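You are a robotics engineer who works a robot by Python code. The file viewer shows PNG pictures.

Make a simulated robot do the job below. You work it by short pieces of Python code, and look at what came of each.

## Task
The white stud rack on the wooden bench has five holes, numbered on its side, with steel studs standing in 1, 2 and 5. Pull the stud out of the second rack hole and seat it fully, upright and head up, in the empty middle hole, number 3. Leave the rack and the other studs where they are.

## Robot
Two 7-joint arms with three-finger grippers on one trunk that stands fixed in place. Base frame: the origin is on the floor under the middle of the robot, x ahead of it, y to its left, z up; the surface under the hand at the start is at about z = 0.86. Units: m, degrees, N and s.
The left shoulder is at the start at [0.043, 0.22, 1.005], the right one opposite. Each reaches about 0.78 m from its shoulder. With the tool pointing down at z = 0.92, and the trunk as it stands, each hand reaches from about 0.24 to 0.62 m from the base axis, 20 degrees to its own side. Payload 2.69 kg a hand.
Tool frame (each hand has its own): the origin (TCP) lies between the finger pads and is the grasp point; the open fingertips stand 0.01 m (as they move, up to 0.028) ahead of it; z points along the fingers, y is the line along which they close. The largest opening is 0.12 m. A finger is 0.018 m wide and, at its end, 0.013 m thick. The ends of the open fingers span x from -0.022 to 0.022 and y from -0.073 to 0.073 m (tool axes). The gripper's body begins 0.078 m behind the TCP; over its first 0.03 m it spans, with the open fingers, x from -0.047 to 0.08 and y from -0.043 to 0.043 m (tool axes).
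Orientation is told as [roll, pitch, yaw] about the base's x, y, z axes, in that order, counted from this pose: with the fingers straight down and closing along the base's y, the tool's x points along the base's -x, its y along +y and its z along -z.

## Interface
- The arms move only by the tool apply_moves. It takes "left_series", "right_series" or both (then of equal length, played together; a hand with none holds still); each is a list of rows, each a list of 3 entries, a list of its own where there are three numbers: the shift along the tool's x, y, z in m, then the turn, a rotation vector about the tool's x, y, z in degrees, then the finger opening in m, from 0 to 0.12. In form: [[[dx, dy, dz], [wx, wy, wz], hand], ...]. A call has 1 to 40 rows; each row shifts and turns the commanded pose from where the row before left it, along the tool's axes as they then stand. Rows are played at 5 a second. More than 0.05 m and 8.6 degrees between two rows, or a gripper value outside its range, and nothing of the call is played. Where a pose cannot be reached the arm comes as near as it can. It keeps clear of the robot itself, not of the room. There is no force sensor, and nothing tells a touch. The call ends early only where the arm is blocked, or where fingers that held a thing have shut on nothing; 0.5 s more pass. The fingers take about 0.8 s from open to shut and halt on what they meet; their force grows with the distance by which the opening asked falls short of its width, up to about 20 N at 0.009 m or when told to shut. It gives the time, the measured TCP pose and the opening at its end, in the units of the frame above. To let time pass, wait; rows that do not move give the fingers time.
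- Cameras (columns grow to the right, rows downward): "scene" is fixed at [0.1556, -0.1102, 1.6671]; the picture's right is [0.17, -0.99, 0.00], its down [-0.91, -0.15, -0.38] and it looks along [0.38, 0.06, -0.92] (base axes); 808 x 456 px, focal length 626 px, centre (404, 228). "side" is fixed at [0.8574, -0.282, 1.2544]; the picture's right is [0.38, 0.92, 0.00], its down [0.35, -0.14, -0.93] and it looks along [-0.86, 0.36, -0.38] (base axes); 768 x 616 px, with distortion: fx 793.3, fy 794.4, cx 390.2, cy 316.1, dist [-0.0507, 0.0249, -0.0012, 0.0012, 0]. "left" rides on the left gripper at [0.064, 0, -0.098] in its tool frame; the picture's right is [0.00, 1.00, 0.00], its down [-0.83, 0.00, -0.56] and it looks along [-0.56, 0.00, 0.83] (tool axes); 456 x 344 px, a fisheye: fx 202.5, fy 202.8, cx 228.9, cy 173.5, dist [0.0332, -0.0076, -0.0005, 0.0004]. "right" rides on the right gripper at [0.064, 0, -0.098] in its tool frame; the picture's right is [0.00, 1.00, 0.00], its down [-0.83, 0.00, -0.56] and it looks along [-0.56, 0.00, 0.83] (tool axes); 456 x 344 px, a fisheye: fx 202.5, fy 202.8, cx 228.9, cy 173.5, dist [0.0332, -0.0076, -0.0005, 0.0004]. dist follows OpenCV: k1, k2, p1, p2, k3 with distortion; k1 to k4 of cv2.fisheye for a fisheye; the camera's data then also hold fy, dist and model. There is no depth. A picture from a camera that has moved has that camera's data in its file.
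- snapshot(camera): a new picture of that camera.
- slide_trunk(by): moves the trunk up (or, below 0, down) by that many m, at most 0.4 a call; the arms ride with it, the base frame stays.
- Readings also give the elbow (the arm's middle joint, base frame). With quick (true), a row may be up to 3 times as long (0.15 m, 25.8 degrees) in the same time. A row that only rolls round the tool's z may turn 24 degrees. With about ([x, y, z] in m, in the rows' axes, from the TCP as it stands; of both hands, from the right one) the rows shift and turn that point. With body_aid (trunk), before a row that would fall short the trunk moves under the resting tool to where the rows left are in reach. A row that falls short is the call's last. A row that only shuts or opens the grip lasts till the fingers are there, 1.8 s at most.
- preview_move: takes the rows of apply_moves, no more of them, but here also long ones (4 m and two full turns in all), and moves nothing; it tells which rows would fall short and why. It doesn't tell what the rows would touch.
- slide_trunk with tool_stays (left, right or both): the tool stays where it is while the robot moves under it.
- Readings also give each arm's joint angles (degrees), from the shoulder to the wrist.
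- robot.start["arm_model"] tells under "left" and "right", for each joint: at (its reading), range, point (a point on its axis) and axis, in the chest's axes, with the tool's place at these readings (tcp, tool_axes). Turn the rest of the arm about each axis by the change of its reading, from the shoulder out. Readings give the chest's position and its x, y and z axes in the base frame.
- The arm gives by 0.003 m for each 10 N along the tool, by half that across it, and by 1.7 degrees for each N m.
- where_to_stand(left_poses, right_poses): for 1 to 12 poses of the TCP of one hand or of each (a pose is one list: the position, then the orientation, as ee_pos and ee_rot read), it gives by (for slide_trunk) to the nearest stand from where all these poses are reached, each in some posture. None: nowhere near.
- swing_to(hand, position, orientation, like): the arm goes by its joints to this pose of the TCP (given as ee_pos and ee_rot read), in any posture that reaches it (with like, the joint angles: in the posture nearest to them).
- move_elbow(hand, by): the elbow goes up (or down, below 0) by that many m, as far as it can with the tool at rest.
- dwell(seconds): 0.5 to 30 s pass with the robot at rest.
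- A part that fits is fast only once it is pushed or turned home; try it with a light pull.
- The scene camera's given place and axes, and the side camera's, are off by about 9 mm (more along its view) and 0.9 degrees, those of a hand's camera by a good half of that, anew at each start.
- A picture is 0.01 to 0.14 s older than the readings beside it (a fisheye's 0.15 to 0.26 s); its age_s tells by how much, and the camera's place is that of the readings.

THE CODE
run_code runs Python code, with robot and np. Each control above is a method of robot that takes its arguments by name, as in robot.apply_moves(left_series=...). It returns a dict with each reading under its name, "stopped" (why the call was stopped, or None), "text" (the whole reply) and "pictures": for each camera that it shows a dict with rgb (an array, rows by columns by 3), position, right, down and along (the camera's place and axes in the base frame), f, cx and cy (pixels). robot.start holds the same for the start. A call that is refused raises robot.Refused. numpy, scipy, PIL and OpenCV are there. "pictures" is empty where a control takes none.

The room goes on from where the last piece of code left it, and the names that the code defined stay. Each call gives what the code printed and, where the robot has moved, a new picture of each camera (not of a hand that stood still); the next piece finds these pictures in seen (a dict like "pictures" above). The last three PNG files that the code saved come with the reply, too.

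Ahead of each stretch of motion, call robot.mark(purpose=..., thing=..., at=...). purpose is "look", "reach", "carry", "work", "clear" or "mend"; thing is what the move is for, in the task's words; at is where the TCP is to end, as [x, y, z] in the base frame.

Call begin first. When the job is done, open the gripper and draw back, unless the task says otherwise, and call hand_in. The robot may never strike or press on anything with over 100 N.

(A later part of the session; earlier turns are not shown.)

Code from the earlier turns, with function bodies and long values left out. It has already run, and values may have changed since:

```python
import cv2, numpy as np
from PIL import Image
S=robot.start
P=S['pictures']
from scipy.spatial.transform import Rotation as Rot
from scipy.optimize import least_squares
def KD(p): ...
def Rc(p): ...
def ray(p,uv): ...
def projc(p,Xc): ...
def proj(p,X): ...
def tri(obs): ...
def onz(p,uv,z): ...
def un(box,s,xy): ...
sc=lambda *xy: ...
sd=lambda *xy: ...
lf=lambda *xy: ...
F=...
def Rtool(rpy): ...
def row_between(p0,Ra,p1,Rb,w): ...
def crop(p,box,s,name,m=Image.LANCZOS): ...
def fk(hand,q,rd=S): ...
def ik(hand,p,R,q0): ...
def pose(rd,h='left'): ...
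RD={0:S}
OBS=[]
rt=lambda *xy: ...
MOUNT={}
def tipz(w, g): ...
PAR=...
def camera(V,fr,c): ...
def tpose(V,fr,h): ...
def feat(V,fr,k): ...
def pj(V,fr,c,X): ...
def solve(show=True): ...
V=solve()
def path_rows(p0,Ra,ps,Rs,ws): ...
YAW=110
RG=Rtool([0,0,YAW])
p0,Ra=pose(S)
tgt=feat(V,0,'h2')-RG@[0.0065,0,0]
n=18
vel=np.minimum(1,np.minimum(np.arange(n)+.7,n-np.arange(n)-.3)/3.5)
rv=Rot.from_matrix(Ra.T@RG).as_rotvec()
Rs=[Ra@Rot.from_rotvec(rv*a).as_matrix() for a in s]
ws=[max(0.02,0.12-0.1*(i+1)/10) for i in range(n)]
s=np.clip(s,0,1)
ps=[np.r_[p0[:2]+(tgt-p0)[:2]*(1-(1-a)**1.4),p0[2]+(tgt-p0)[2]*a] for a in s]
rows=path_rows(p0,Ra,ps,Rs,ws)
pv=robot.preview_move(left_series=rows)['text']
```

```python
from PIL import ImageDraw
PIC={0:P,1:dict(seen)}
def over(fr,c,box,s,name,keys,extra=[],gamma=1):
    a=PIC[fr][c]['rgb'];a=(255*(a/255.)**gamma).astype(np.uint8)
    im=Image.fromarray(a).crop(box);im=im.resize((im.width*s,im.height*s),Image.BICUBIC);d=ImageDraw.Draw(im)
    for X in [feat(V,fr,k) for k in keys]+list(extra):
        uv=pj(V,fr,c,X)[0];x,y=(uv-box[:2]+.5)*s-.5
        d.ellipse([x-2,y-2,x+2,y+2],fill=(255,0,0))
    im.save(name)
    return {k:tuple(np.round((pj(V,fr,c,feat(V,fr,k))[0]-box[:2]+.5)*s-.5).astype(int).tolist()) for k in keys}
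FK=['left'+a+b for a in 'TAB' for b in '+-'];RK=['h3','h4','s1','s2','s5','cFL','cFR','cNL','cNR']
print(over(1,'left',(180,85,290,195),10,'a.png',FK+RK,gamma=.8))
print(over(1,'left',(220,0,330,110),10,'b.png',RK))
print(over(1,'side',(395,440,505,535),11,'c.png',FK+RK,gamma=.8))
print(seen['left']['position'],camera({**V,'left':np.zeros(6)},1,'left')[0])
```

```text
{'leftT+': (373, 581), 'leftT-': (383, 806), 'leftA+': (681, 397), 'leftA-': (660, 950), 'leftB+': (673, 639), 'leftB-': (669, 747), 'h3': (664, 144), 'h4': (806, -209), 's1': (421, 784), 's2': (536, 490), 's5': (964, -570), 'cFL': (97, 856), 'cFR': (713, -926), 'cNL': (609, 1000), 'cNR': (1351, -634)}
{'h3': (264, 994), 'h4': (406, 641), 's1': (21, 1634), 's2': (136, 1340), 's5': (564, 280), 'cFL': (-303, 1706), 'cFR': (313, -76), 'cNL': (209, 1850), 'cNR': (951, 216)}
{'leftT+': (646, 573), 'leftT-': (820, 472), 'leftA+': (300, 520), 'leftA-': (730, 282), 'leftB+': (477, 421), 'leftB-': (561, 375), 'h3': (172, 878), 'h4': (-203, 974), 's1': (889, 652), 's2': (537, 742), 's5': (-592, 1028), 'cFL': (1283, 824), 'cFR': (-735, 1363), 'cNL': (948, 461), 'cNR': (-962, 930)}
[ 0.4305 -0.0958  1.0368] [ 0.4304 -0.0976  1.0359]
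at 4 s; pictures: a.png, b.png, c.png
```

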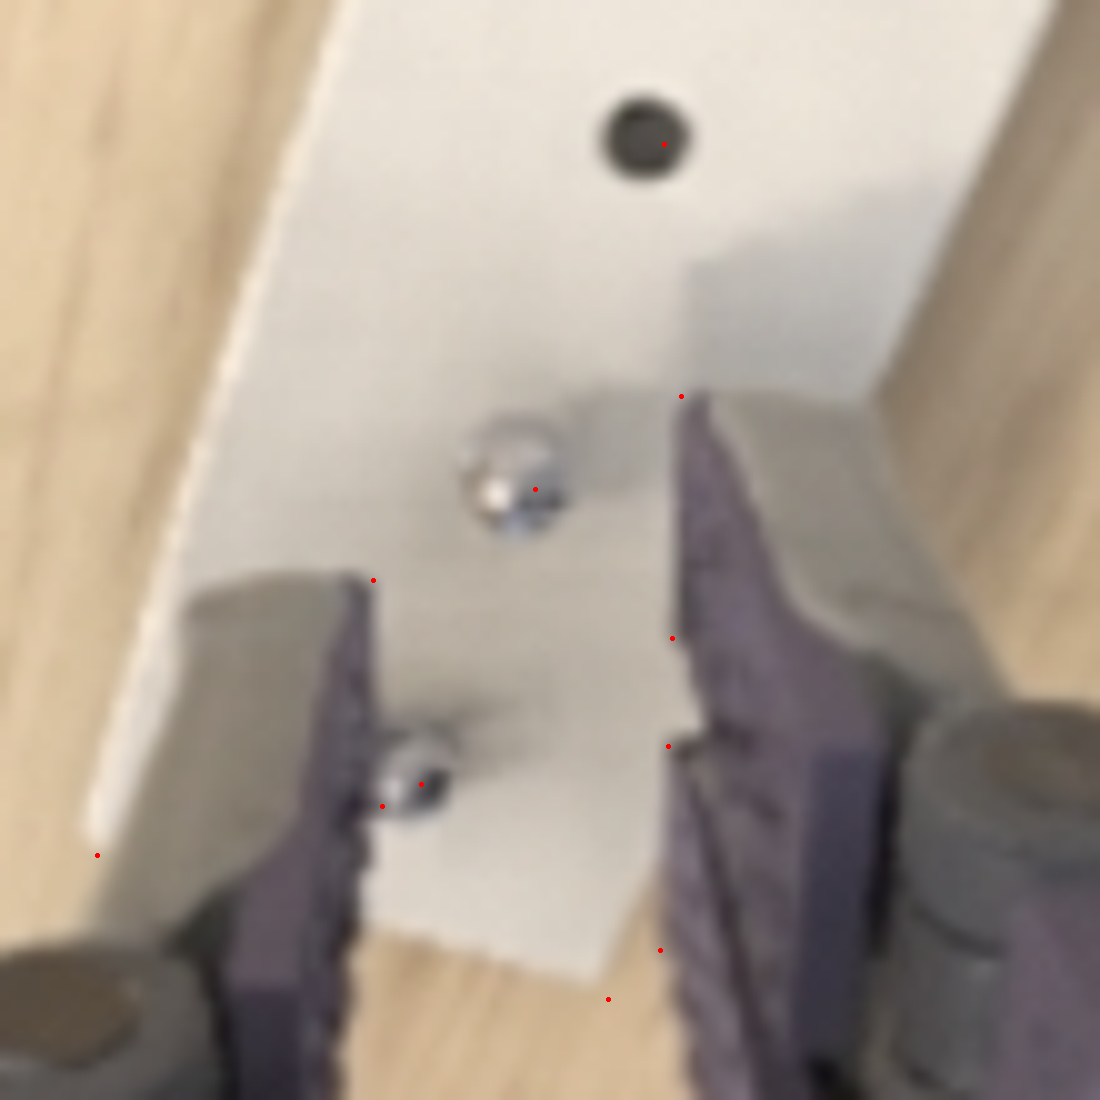

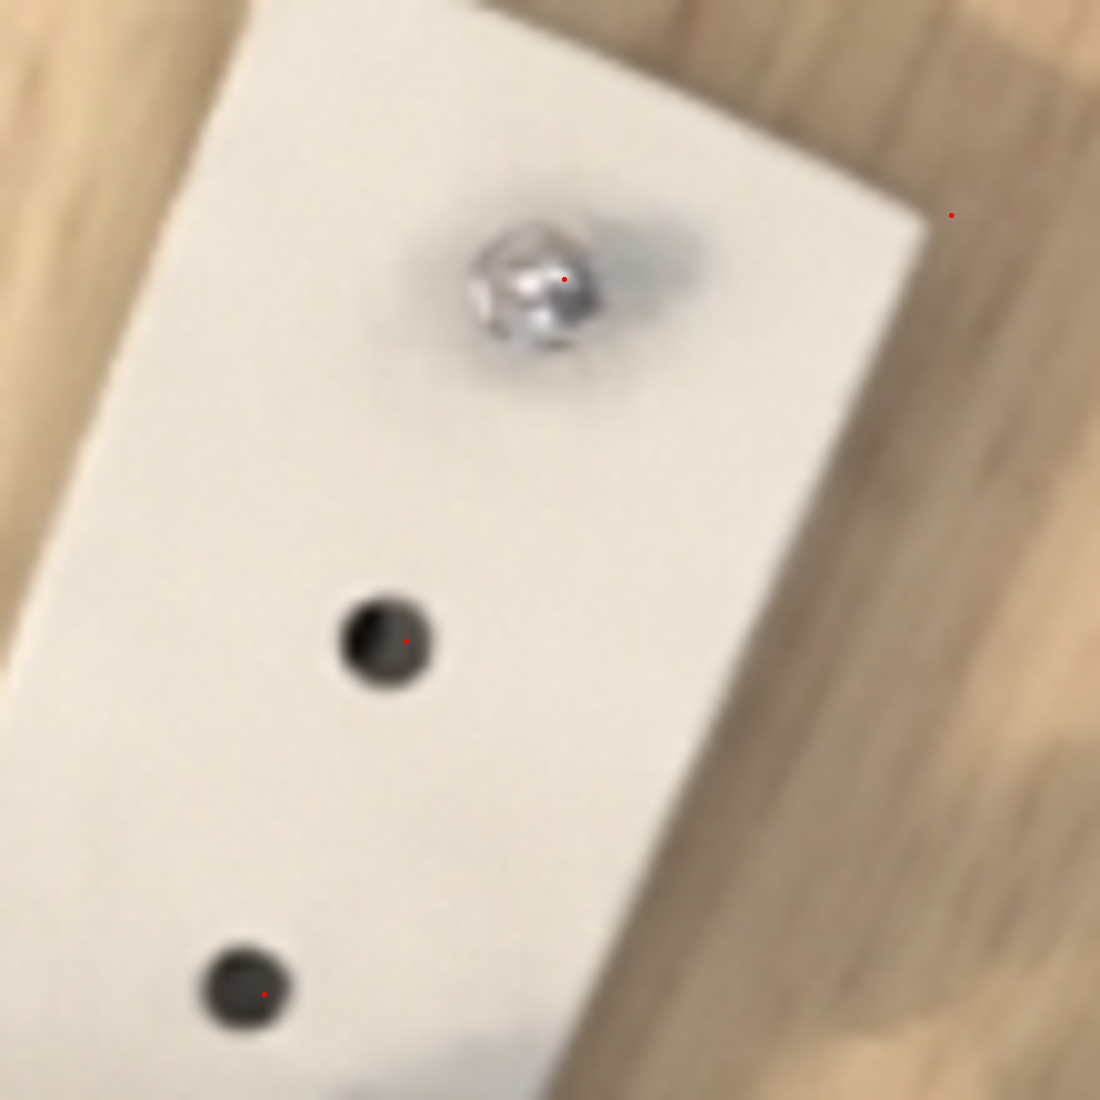

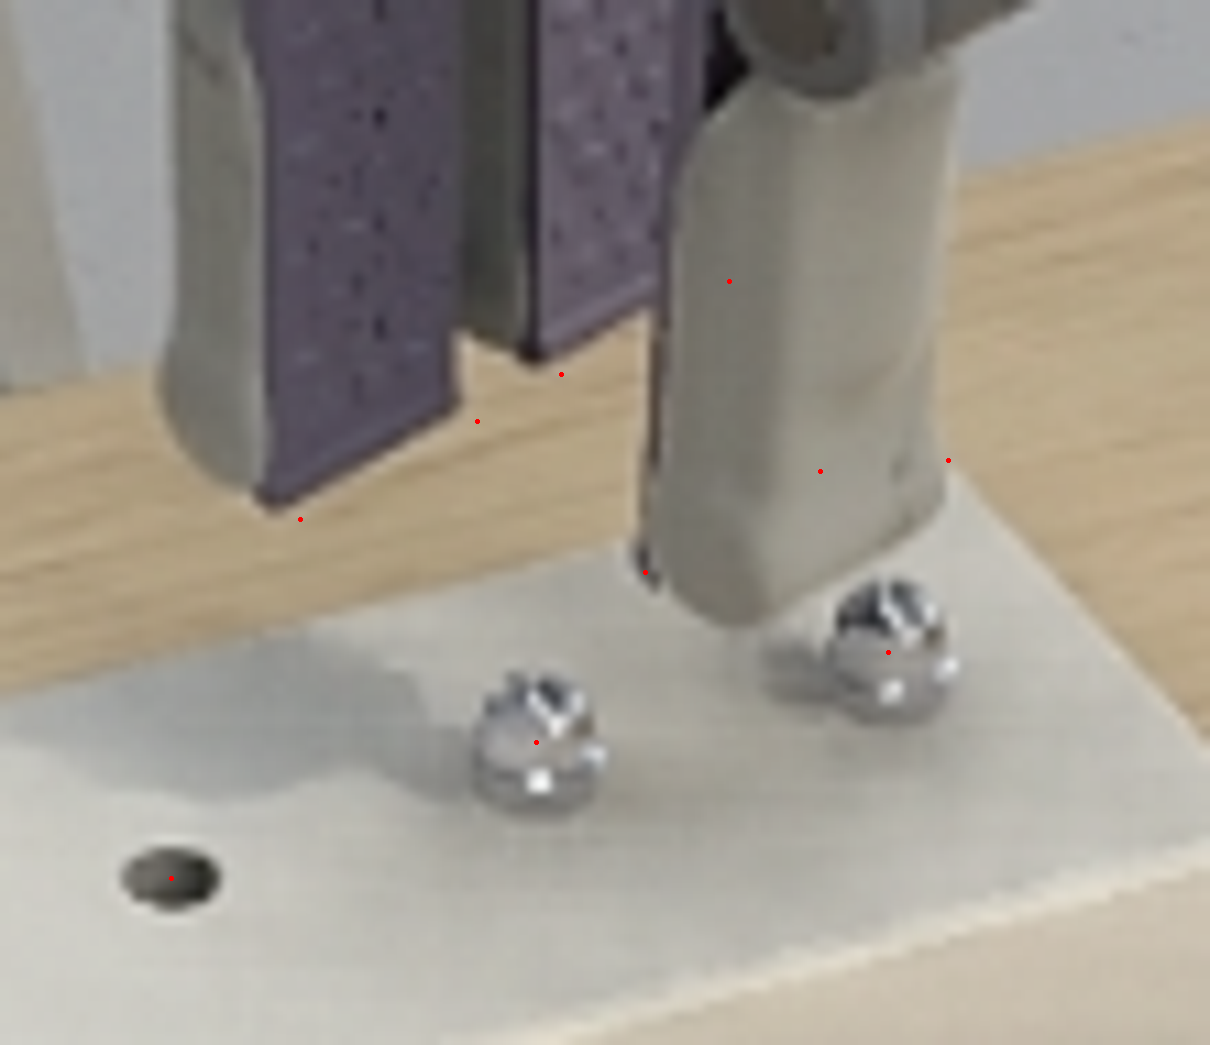

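```python
def add(fr,c,box,s,d,sig):
    for k,xy in d.items(): OBS.append((fr,c,k,un(box,s,xy),sig))
add(1,'left',(180,85),10,{'leftT+':(370,576),'leftA+':(682,394),'leftB+':(675,638),'leftB-':(668,742),'cFL':(82,838),'cNL':(596,981)},0.5)
add(1,'left',(180,85),10,{'s2':(516,478),'s1':(405,772)},0.7)
add(1,'left',(220,0),10,{'h3':(245,988),'h4':(386,641)},0.2)
add(1,'left',(220,0),10,{'s5':(535,288),'cNR':(931,222)},0.6)
add(1,'side',(395,440),11,{'leftA+':(277,510),'leftB+':(460,408),'leftB-':(541,364),'leftT+':(630,566)},0.5)
import inspect
def solve(show=True):
    par=dict(PAR)
    for fr in sorted(set(o[0] for o in OBS)): par['nleft%s'%fr]=(np.zeros(6),([.001]*3+[.003]*3) if fr==0 else [.0003]*3+[.0015]*3)
    keys=list(par);x0=np.concatenate([par[k][0] for k in keys]);sg=np.concatenate([par[k][1] for k in keys])
    def unpack(z):
        x=x0+z*sg;V={};i=0
        for k in keys: n=len(par[k][0]);V[k]=x[i:i+n];i+=n
        return V
    def f(z):
        V=unpack(z);r=[z]
        for fr,c,k,uv,s in OBS: r.append((pj(V,fr,c,feat(V,fr,k))[0]-uv)/s)
        r.append([(tipz(.12,V['g'])-.010)/.0004,(V['rack'][2]-V['dim'][3]-.86)/.004])
        return np.concatenate(r)
    s=least_squares(f,np.zeros(len(x0)),loss='soft_l1',f_scale=2);V=unpack(s.x)
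    sd_=np.sqrt(np.diag(np.linalg.inv(s.jac.T@s.jac)))*sg;i=0
    for k in keys:
        n=len(par[k][0])
        if show: print(k,V[k],'+-',sd_[i:i+n])
        i+=n
    for fr,c,k,uv,sig in OBS:
        e=pj(V,fr,c,feat(V,fr,k))[0]-uv
        if np.abs(e).max()>1.5*sig: print('  res',fr,c,k,e)
    return V
V=solve()
def intool(fr,X):
    p,R=tpose(V,fr,'left');return R.T@(X-p)
print(feat(V,0,'h2'),feat(V,0,'h3'),np.array([tipz(w,V['g']) for w in(.12,.04,.02,.015,.009,.006)]))
print('h2 in tool',intool(1,feat(V,1,'h2')),'h1',intool(1,feat(V,1,'h1')))
def rayV(fr,c,uv):
    o,R=camera(V,fr,c);return ray({**P[c],'position':o,'right':R[:,0],'down':R[:,1],'along':R[:,2]},uv)
def onzV(fr,c,uv,z):
    o,d=rayV(fr,c,uv);return o+d*(z-o[2])/d[2]
for o in OBS:
    if o[2] in('s2','h3'): print(o[:3],onzV(o[0],o[1],o[3],feat(V,0,o[2])[2]))
```

```text
scene [ 0.0007 -0.0022 -0.0109 -0.0026  0.0055 -0.0145] +- [0.0055 0.0057 0.0039 0.0068 0.0072 0.0048]
side [ 0.0045  0.0047  0.0071  0.0009 -0.0126 -0.0015] +- [0.0021 0.0021 0.0025 0.0021 0.0048 0.0038]
left [ 0.002  -0.0039 -0.0002 -0.0047 -0.0015  0.0052] +- [0.0005 0.0005 0.0005 0.0032 0.0039 0.0026]
right [ 0.0003  0.0014 -0.0065 -0.0079 -0.0086 -0.0026] +- [0.001  0.0011 0.0019 0.003  0.0034 0.0049]
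rack [ 0.411  -0.0702  0.8866 -0.0021] +- [0.0004 0.0004 0.0006 0.003 ]
dim [0.0278 0.1482 0.0484 0.027  0.0036] +- [0.0001 0.0004 0.0003 0.0005 0.0003]
g [0.0274 0.0551 0.0283] +- [0.0014 0.0034 0.0004]
fx [0.0089 0.0042 0.0219] +- [0.0002 0.0002 0.0002]
nleft0 [ 0.0004  0.0001 -0.0008  0.0019  0.0004 -0.001 ] +- [0.0007 0.0006 0.0005 0.0024 0.0028 0.0025]
nleft1 [-0.0002 -0.0003  0.0001  0.0001  0.0002  0.0002] +- [0.0003 0.0003 0.0003 0.0015 0.0015 0.0014]
  res 0 side cNR [ 0.1863 -1.1993]
  res 0 side rightA- [-1.4341  0.2272]
[ 0.4111 -0.0423  0.8866] [ 0.411  -0.0702  0.8866] [0.0099 0.0283 0.0275 0.0271 0.0263 0.0259]
h2 in tool [ 0.0067 -0.0001  0.053 ] h1 [-0.0195 -0.0097  0.053 ]
(0, 'scene', 'h3') [ 0.4112 -0.0702  0.8866]
(0, 'side', 'h3') [ 0.4107 -0.0701  0.8866]
(0, 'left', 'h3') [ 0.4112 -0.0705  0.8866]
(0, 'scene', 's2') [ 0.4109 -0.0422  0.8902]
(0, 'side', 's2') [ 0.4109 -0.042   0.8902]
(0, 'left', 's2') [ 0.4105 -0.042   0.8902]
(0, 'right', 'h3') [ 0.4113 -0.0703  0.8866]
(1, 'left', 's2') [ 0.4113 -0.0425  0.8902]
(1, 'left', 'h3') [ 0.4111 -0.0703  0.8866]
at 4 s; pictures: none, as the robot has not moved
```

```python
robot.mark(purpose='reach',thing='stud in the second rack hole',at=[0.409,-0.036,0.9155])
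rows=[[[0,0,d],[0,0,0],0.016] for d in(0.005,0.008,0.006,0.0035,0.0015)]
r=robot.apply_moves(left_series=rows);RD[2]=r
def rep(r): print(r['stopped'],r['t'],r['left_ee_pos'],r['left_ee_rot'],r['left_gripper_width'],r['left_joint angles'])
rep(r)
```

```text
None 5.5 [0.409, -0.0341, 0.9166] [0.1, 0.2, 110.0] 0.0164 [158.3, -3.4, 53.9, 80.2, -34.4, -71.4, 168.0]
at 5 s; pictures: scene, left, side
```

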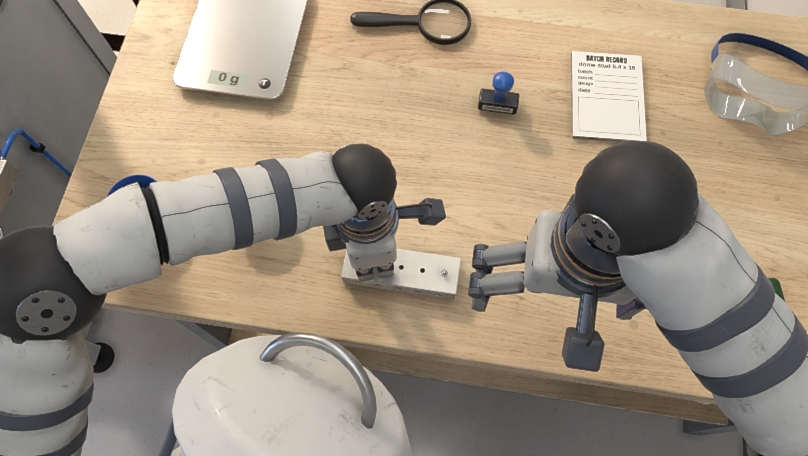

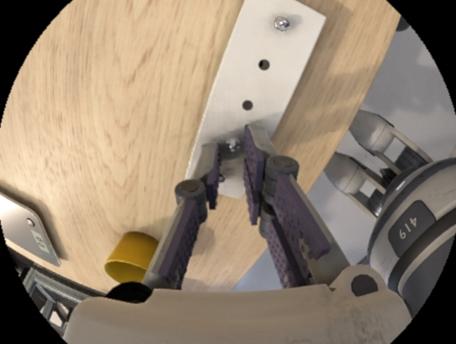

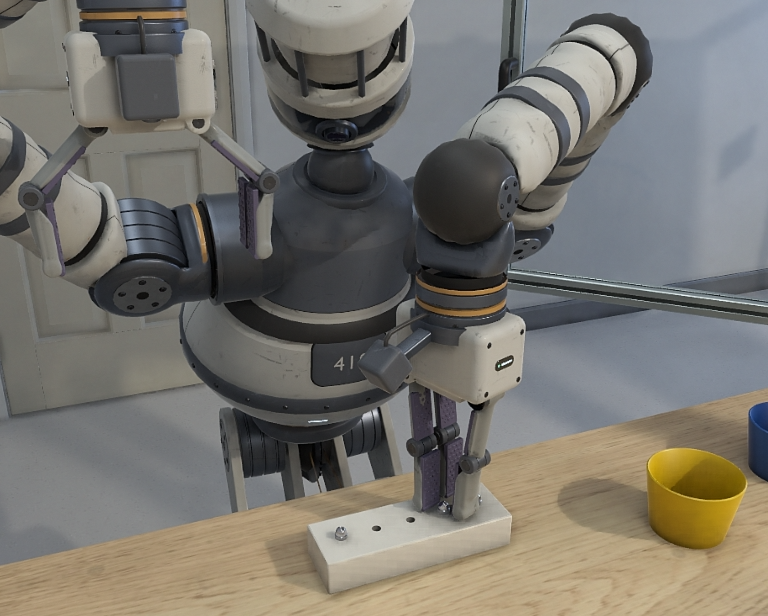

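```python
PIC[2]=dict(seen)
print(over(2,'left',(180,85,290,195),10,'a.png',FK+RK,gamma=.8))
print(over(2,'left',(220,0,330,110),10,'b.png',RK))
print(over(2,'side',(395,455,505,545),11,'c.png',FK+RK,gamma=.8))
print(intool(2,feat(V,2,'h2')))
```

```text
{'leftT+': (403, 577), 'leftT-': (411, 803), 'leftA+': (651, 394), 'leftA-': (634, 947), 'leftB+': (645, 637), 'leftB-': (641, 743), 'h3': (686, 193), 'h4': (853, -214), 's1': (407, 912), 's2': (537, 588), 's5': (1041, -633), 'cFL': (45, 984), 'cFR': (745, -1045), 'cNL': (617, 1140), 'cNR': (1482, -691)}
{'h3': (286, 1043), 'h4': (453, 636), 's1': (7, 1762), 's2': (137, 1438), 's5': (641, 217), 'cFL': (-355, 1834), 'cFR': (345, -195), 'cNL': (217, 1990), 'cNR': (1082, 159)}
{'leftT+': (622, 650), 'leftT-': (794, 547), 'leftA+': (323, 620), 'leftA-': (747, 375), 'leftB+': (499, 518), 'leftB-': (580, 471), 'h3': (171, 714), 'h4': (-203, 809), 's1': (885, 490), 's2': (534, 580), 's5': (-590, 864), 'cFL': (1279, 664), 'cFR': (-735, 1200), 'cNL': (947, 295), 'cNR': (-959, 762)}
[0.0083 0.0008 0.03  ]
at 5 s; pictures: a.png, b.png, c.png
```

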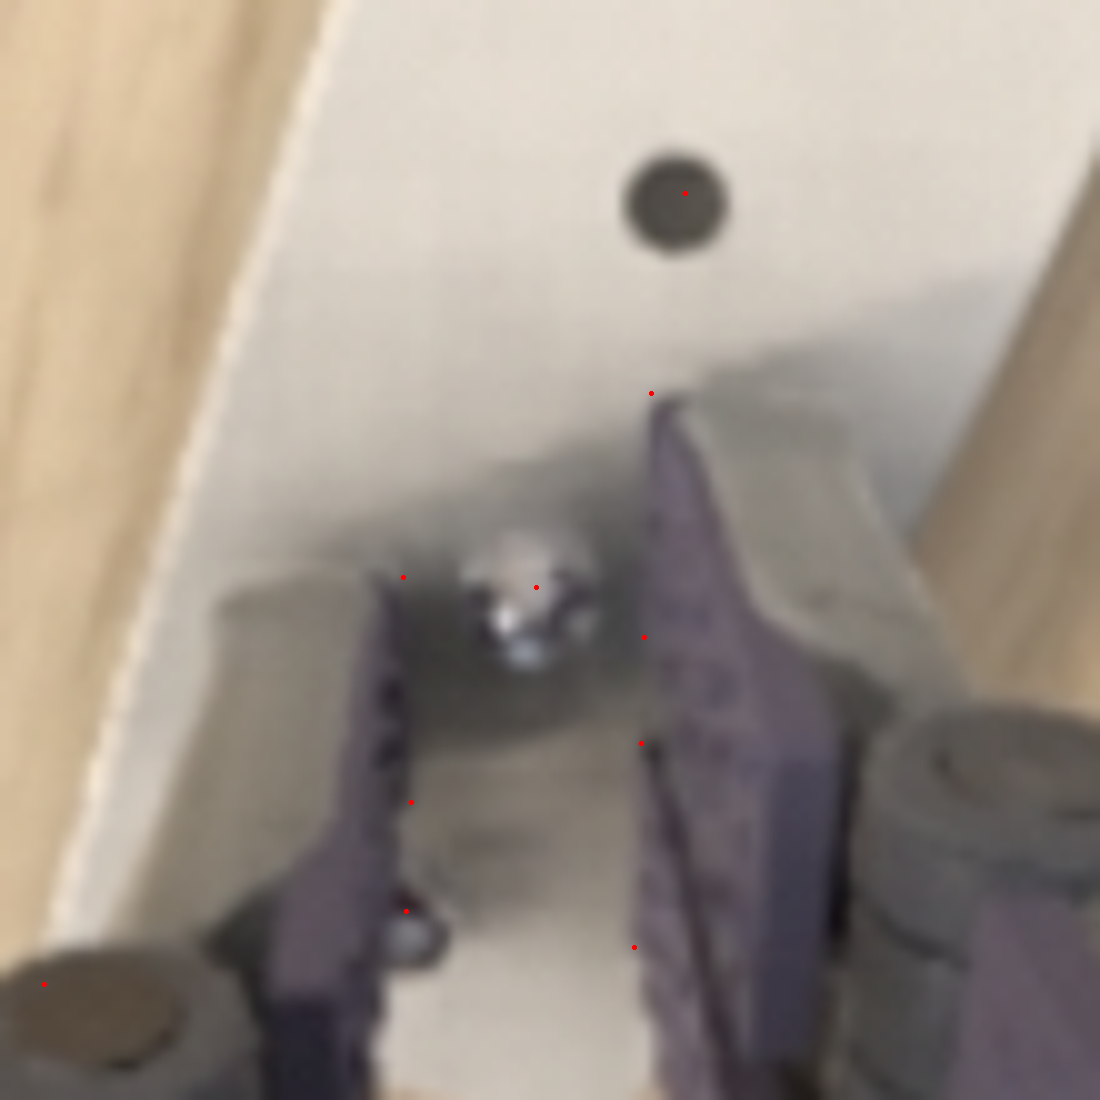

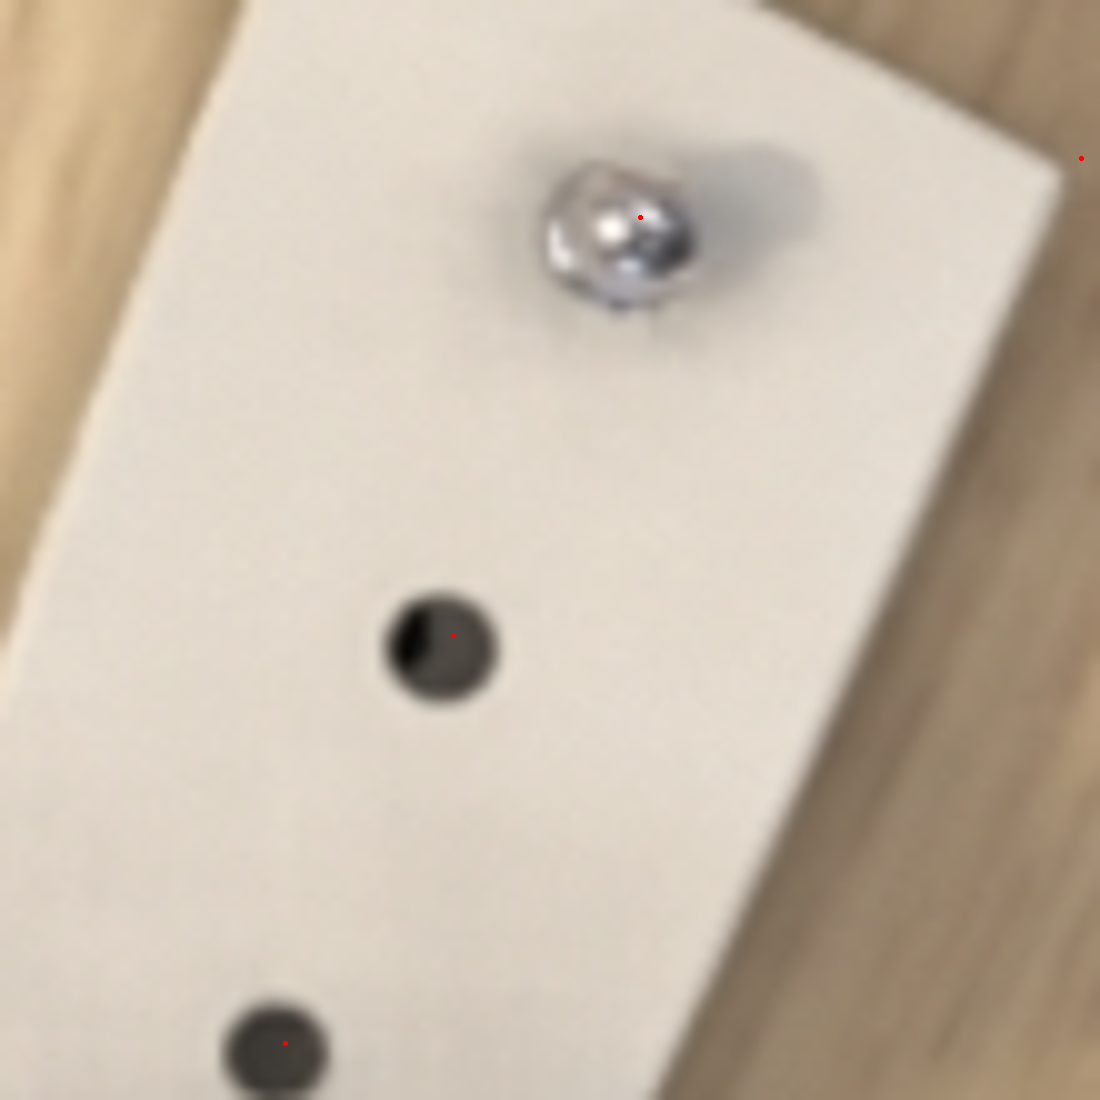

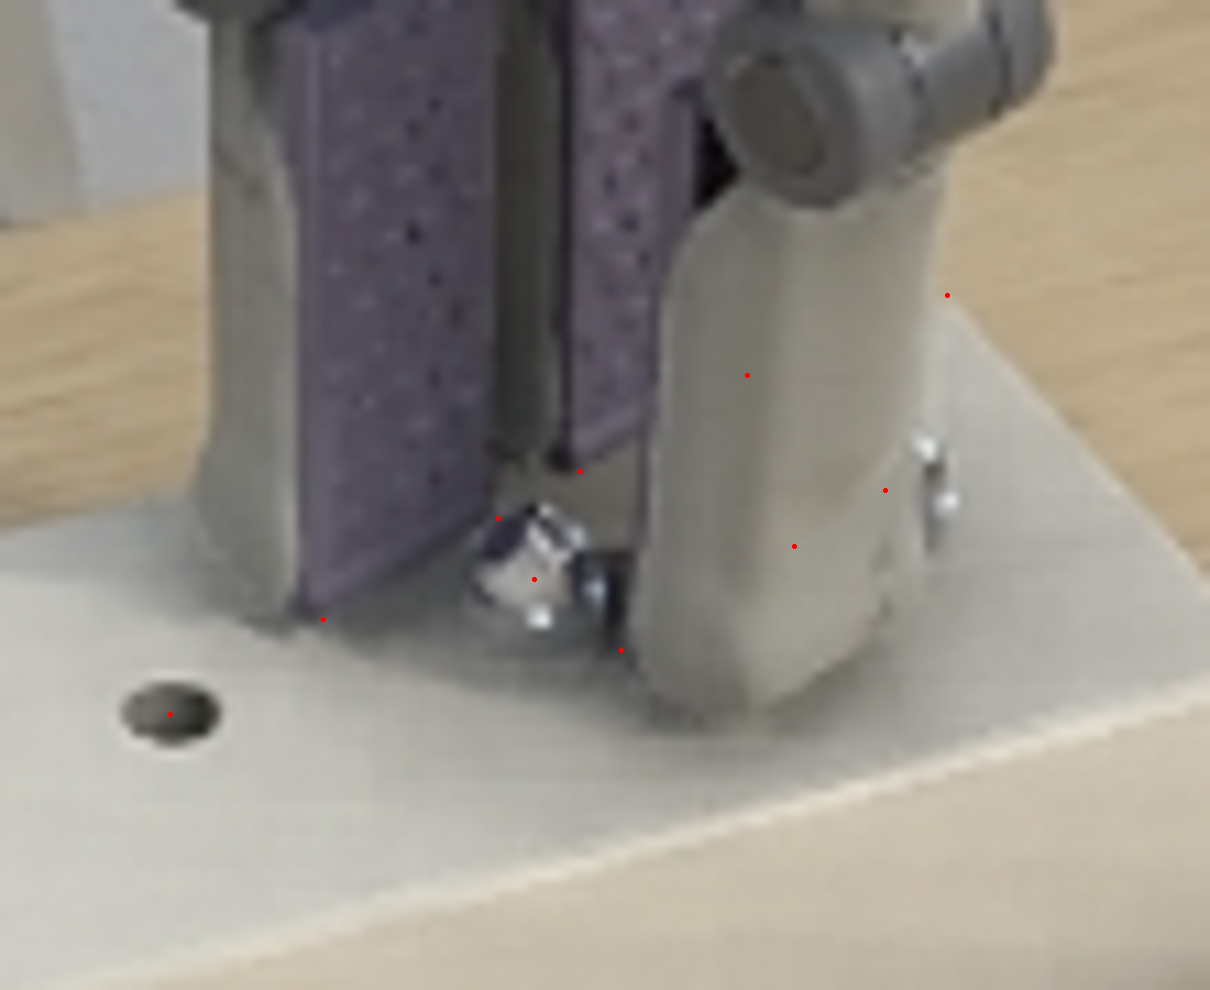

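```python
from scipy.ndimage import map_coordinates
def hole(fr,c,k,uv=None,rmax=9,ang=None):
    g=PIC[fr][c]['rgb'].astype(float).mean(2)
    if uv is None: uv=pj(V,fr,c,feat(V,fr,k))[0]
    for it in range(3):
        pts=[]
        for a in np.linspace(0,2*np.pi,48,endpoint=False):
            t=np.arange(0,rmax,.1);v=map_coordinates(g,[uv[1]+t*np.sin(a),uv[0]+t*np.cos(a)],order=3)
            th=(v.min()+v[-10:].mean())/2;i=np.where(v<th)[0].max()
            pts.append([uv[0]+(t[i]+.05)*np.cos(a),uv[1]+(t[i]+.05)*np.sin(a)])
        e=cv2.fitEllipse(np.array(pts,np.float32));uv=np.array(e[0])
    X=np.array([onzV(fr,c,p,V['rack'][2]) for p in pts]);Xc=onzV(fr,c,uv,V['rack'][2])
    return uv,2*np.linalg.norm(X-Xc,axis=1).mean()
for i,o in enumerate(OBS):
    if o[2] in('h3','h4') and (o[1]=='side' or o[0]==1):
        uv,d=hole(*o[:3]);print(o[:4],uv,d);OBS[i]=(*o[:3],tuple(uv),0.15)
for k in('h3','h4'):
    uv,d=hole(2,'left',k);print(uv,d);OBS.append((2,'left',k,tuple(uv),0.15))
add(2,'left',(220,0),10,{'s5':(620,238),'cNR':(1066,176)},0.6)
add(2,'left',(180,85),10,{'s2':(530,598),'leftA+':(655,398),'leftB-':(642,745)},0.7)
add(2,'side',(395,455),11,{'leftA+':(312,618),'leftB+':(492,514),'leftB-':(572,470)},0.5)
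def solve(show=True):
    par=dict(PAR)
    for fr in sorted(set(o[0] for o in OBS)): par['nleft%s'%fr]=(np.zeros(6),[.0006]*3+[.002]*3)
    keys=list(par);x0=np.concatenate([par[k][0] for k in keys]);sg=np.concatenate([par[k][1] for k in keys])
    def unpack(z):
        x=x0+z*sg;V={};i=0
        for k in keys: n=len(par[k][0]);V[k]=x[i:i+n];i+=n
        return V
    def f(z):
        V=unpack(z);r=[z]
        for fr,c,k,uv,s in OBS: r.append((pj(V,fr,c,feat(V,fr,k))[0]-uv)/s)
        r.append([(tipz(.12,V['g'])-.010)/.0004,(V['rack'][2]-V['dim'][3]-.86)/.004])
        return np.concatenate(r)
    s=least_squares(f,np.zeros(len(x0)),loss='soft_l1',f_scale=2);V=unpack(s.x)
    sd_=np.sqrt(np.diag(np.linalg.inv(s.jac.T@s.jac)))*sg;i=0
    for k in keys:
        n=len(par[k][0])
        if show: print(k,V[k],'+-',sd_[i:i+n])
        i+=n
    for fr,c,k,uv,sig in OBS:
        e=pj(V,fr,c,feat(V,fr,k))[0]-uv
        if np.abs(e).max()>1.5*sig: print('  res',fr,c,k,e)
    return V
V=solve()
print(np.array([tipz(w,V['g']) for w in(.12,.04,.02,.0164,.009,.006)]))
for fr in(1,2):print('h2 in tool',intool(fr,feat(V,fr,'h2')),tpose(V,fr,'left')[0])
```

```text
(0, 'side', 'h3', (410.0, 519.2)) [410.112  519.3757] 0.006653195485806271
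(0, 'side', 'h4', (376.0, 527.8)) [375.9873 527.9492] 0.006585754761184396
(1, 'left', 'h3', (244.05, 98.35)) [244.0759  98.421 ] 0.0063372742377524015
(1, 'left', 'h4', (258.15, 63.650000000000006)) [258.2097  63.8253] 0.0064267676935794785
[247.1337 104.9133] 0.00653464326750955
[263.7701  64.3899] 0.0066007243584253845
scene [ 0.0006 -0.0022 -0.0112 -0.0027  0.0054 -0.0142] +- [0.0055 0.0057 0.0039 0.0068 0.0072 0.0047]
side [ 0.0048  0.0053  0.0065  0.0008 -0.0114 -0.0003] +- [0.0019 0.002  0.0023 0.002  0.0044 0.0035]
left [ 0.0021 -0.0041 -0.0004 -0.0061 -0.0004  0.0047] +- [0.0005 0.0005 0.0005 0.0028 0.0034 0.0025]
right [ 0.0002  0.0014 -0.0065 -0.0081 -0.0082 -0.0029] +- [0.001  0.0011 0.0019 0.003  0.0035 0.0049]
rack [ 0.4109 -0.0702  0.8868 -0.0018] +- [0.0004 0.0004 0.0006 0.0027]
dim [0.0278 0.148  0.0485 0.027  0.0035] +- [0.0001 0.0004 0.0003 0.0005 0.0003]
g [0.0274 0.0551 0.0283] +- [0.0013 0.0033 0.0004]
fx [0.0089 0.0042 0.0219] +- [0.0002 0.0001 0.0002]
nleft0 [ 0.0002 -0.     -0.0007  0.0011 -0.     -0.0003] +- [0.0005 0.0005 0.0005 0.0018 0.0019 0.0018]
nleft1 [-0.0004 -0.0003  0.0003  0.0008  0.0001  0.0007] +- [0.0004 0.0004 0.0004 0.002  0.002  0.0018]
nleft2 [-0.0005 -0.0008  0.0005 -0.0008  0.0002 -0.0005] +- [0.0004 0.0004 0.0005 0.002  0.002  0.0018]
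  res 0 side cNR [ 0.2204 -1.2701]
  res 0 side rightA- [-1.4291  0.2614]
[0.0099 0.0283 0.0276 0.0272 0.0264 0.026 ]
h2 in tool [ 0.0068 -0.      0.053 ] [ 0.4088 -0.0362  0.9398]
h2 in tool [0.0077 0.0002 0.0303] [ 0.4085 -0.0349  0.9171]
at 5 s; pictures: none, as the robot has not moved
```

```python
robot.mark(purpose='reach',thing='stud in the second rack hole',at=[0.409,-0.036,0.9135])
rows=[[[0.0009,0.0001,0.002],[0,0,0],0.013],[[0.0003,0,0.0015],[0,0,0],0.013]]
r=robot.apply_moves(left_series=rows);RD[3]=r;rep(r)
```

```text
None 6.2 [0.4091, -0.0346, 0.9157] [0.0, -0.1, 109.9] 0.0137 [158.1, -3.8, 53.7, 80.0, -34.4, -71.3, 168.1]
at 6 s; pictures: scene, side
```

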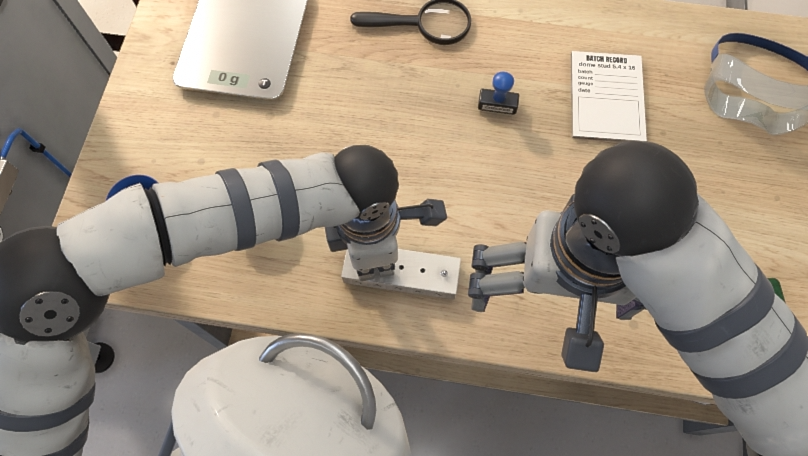

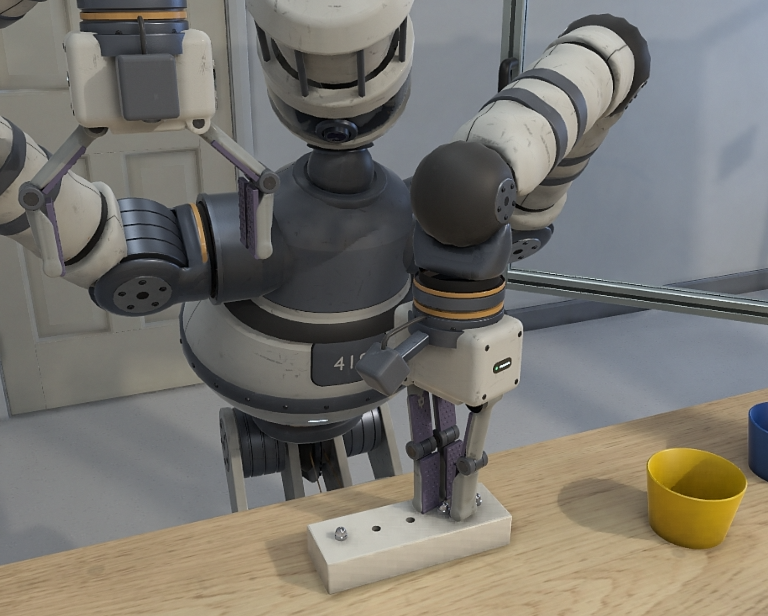

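```python
PIC[3]=dict(seen)
for k in('h3','h4'):
    uv,d=hole(3,'left',k);print(uv,d);OBS.append((3,'left',k,tuple(uv),0.15))
    print('side',hole(3,'side',k))
V=solve(False)
print(over(3,'left',(180,85,290,195),10,'a.png',FK+RK,gamma=.7))
print(over(3,'side',(395,455,505,545),11,'c.png',FK+RK,gamma=.7))
print(intool(3,feat(V,3,'h2')),tpose(V,3,'left')[0])
```

```text
[247.302  107.0441] 0.006517604615820123
side (array([409.9179, 519.6631]), np.float64(0.006630067597410354))
[264.1953  66.2574] 0.006578097387263026
side (array([375.8147, 528.119 ]), np.float64(0.006545201995688058))
  res 0 side cNR [ 0.2266 -1.326 ]
  res 0 side rightA- [-1.5635  0.2976]
  res 1 side leftA+ [ 0.7634 -0.2092]
{'leftT+': (423, 579), 'leftT-': (430, 805), 'leftA+': (631, 396), 'leftA-': (616, 950), 'leftB+': (625, 640), 'leftB-': (622, 746), 'h3': (678, 225), 'h4': (846, -183), 's1': (400, 938), 's2': (529, 618), 's5': (1035, -605), 'cFL': (40, 1008), 'cFR': (737, -1024), 'cNL': (611, 1162), 'cNR': (1480, -667)}
{'leftT+': (584, 658), 'leftT-': (759, 554), 'leftA+': (314, 645), 'leftA-': (741, 398), 'leftB+': (491, 543), 'leftB-': (573, 495), 'h3': (171, 714), 'h4': (-203, 809), 's1': (885, 491), 's2': (534, 580), 's5': (-590, 863), 'cFL': (1279, 665), 'cFR': (-735, 1199), 'cNL': (948, 296), 'cNR': (-958, 760)}
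[0.0067 0.0002 0.029 ] [ 0.409  -0.0358  0.9157]
at 6 s; pictures: a.png, c.png
```

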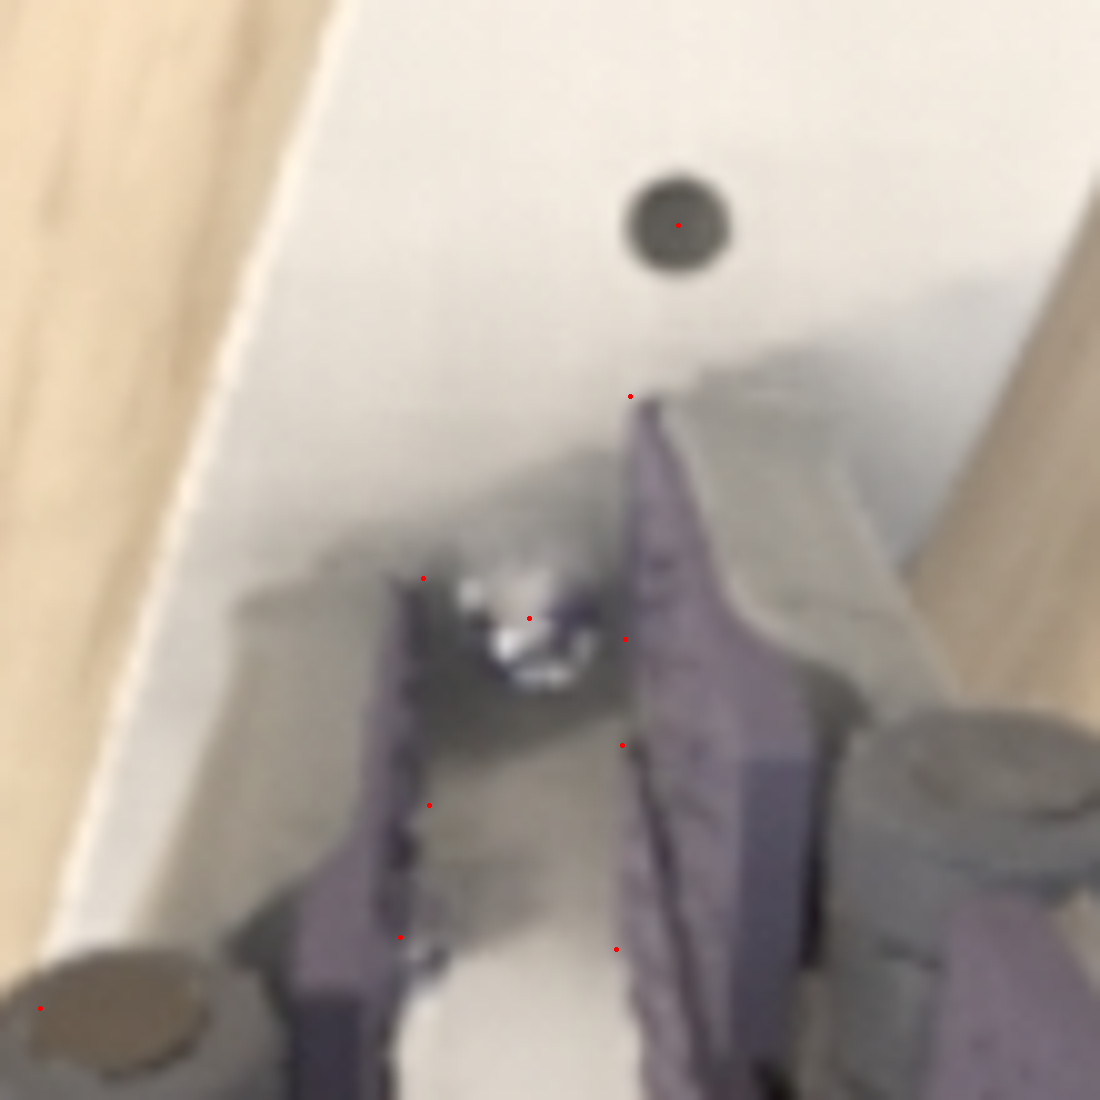

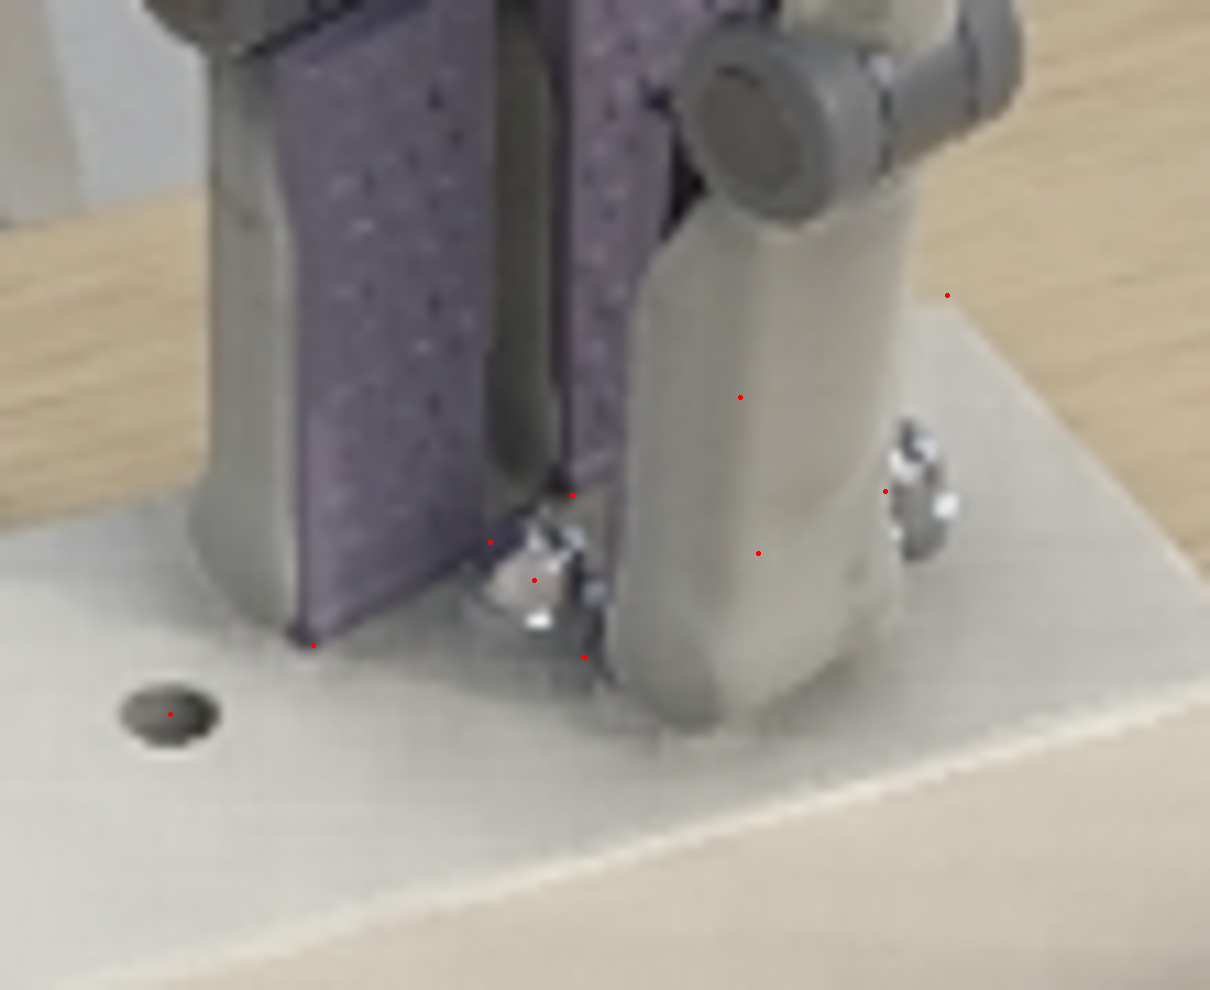

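```python
def shift(a,b,box,c='side'):
    x0,y0,x1,y1=box
    A=cv2.GaussianBlur(PIC[a][c]['rgb'].astype(np.float32).mean(2),(0,0),.8);B=cv2.GaussianBlur(PIC[b][c]['rgb'].astype(np.float32).mean(2),(0,0),.8)
    yy,xx=np.mgrid[y0:y1,x0:x1];t=A[y0:y1,x0:x1]
    m=cv2.matchTemplate(B[max(0,y0-40):y1+40,max(0,x0-40):x1+40],t,cv2.TM_CCOEFF_NORMED);j,i=np.unravel_index(m.argmax(),m.shape)
    f=lambda z:(map_coordinates(B,[yy+z[1],xx+z[0]],order=3)*z[2]+z[3]-t).ravel()
    return least_squares(f,[i-min(40,x0)+.01,j-min(40,y0)+.01,1,0],diff_step=None,jac=lambda z:np.array([(f(z+e)-f(z-e))/.02 for e in np.eye(4)*.01]).T).x[:2]
for fr in(1,2,3):
    print(fr,'rack',shift(0,fr,(300,520,400,598)),'cup',shift(0,fr,(640,440,755,550)),'door',shift(0,fr,(10,330,150,420)))
print('hand body 2->3',shift(2,3,(478,325,522,398)),'1->2',shift(1,2,(478,296,522,368)))
print(RD[3]['text'])
over(3,'side',(405,490,485,535),15,'a.png',[],gamma=.8)
over(2,'side',(405,490,485,535),15,'b.png',[],gamma=.8)
print(over(3,'scene',(335,235,425,300),13,'c.png',FK,gamma=.8))
```

```text
1 rack [0.0063 0.0179] cup [-0.1066  0.0057] door [ 0.0133 -0.0101]
2 rack [0.0136 0.0176] cup [-0.1124  0.0034] door [ 0.0155 -0.0068]
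3 rack [-0.1405  0.1764] cup [-0.114   0.0021] door [ 0.0371 -0.01  ]
hand body 2->3 [-2.1047  2.3001] 1->2 [ 1.2634 30.2602]
t: 6.2
left_ee_pos: [0.4091, -0.0346, 0.9157]
left_ee_rot: [0.0, -0.1, 109.9]
left_gripper_width: 0.0137
left_joint angles: [158.1, -3.8, 53.7, 80.0, -34.4, -71.3, 168.1]
left_elbow: [0.2579, 0.1787, 1.2003]
right_ee_pos: [0.3369, -0.2258, 1.1011]
right_ee_rot: [0.1, 0.0, 0.0]
right_gripper_width: 0.1198
right_joint angles: [169.6, 43.3, 75.3, 91.3, -47.3, -114.0, 51.9]
right_elbow: [0.1705, -0.3988, 1.1935]
left joints allow a turn about the tool's z of: [360.0, -20.0]
trunk travel left (down, up): [-0.373, 0.065]
chest position: [0.0248, 0.0012, 1.0126]
chest axes: [[0.9242, -0.0001, -0.382], [0.0, 1.0, -0.0002], [0.382, 0.0002, 0.9242]]
{'leftT+': (594, 303), 'leftT-': (418, 335), 'leftA+': (747, 407), 'leftA-': (312, 487), 'leftB+': (572, 439), 'leftB-': (489, 455)}
at 6 s; pictures: a.png, b.png, c.png
```

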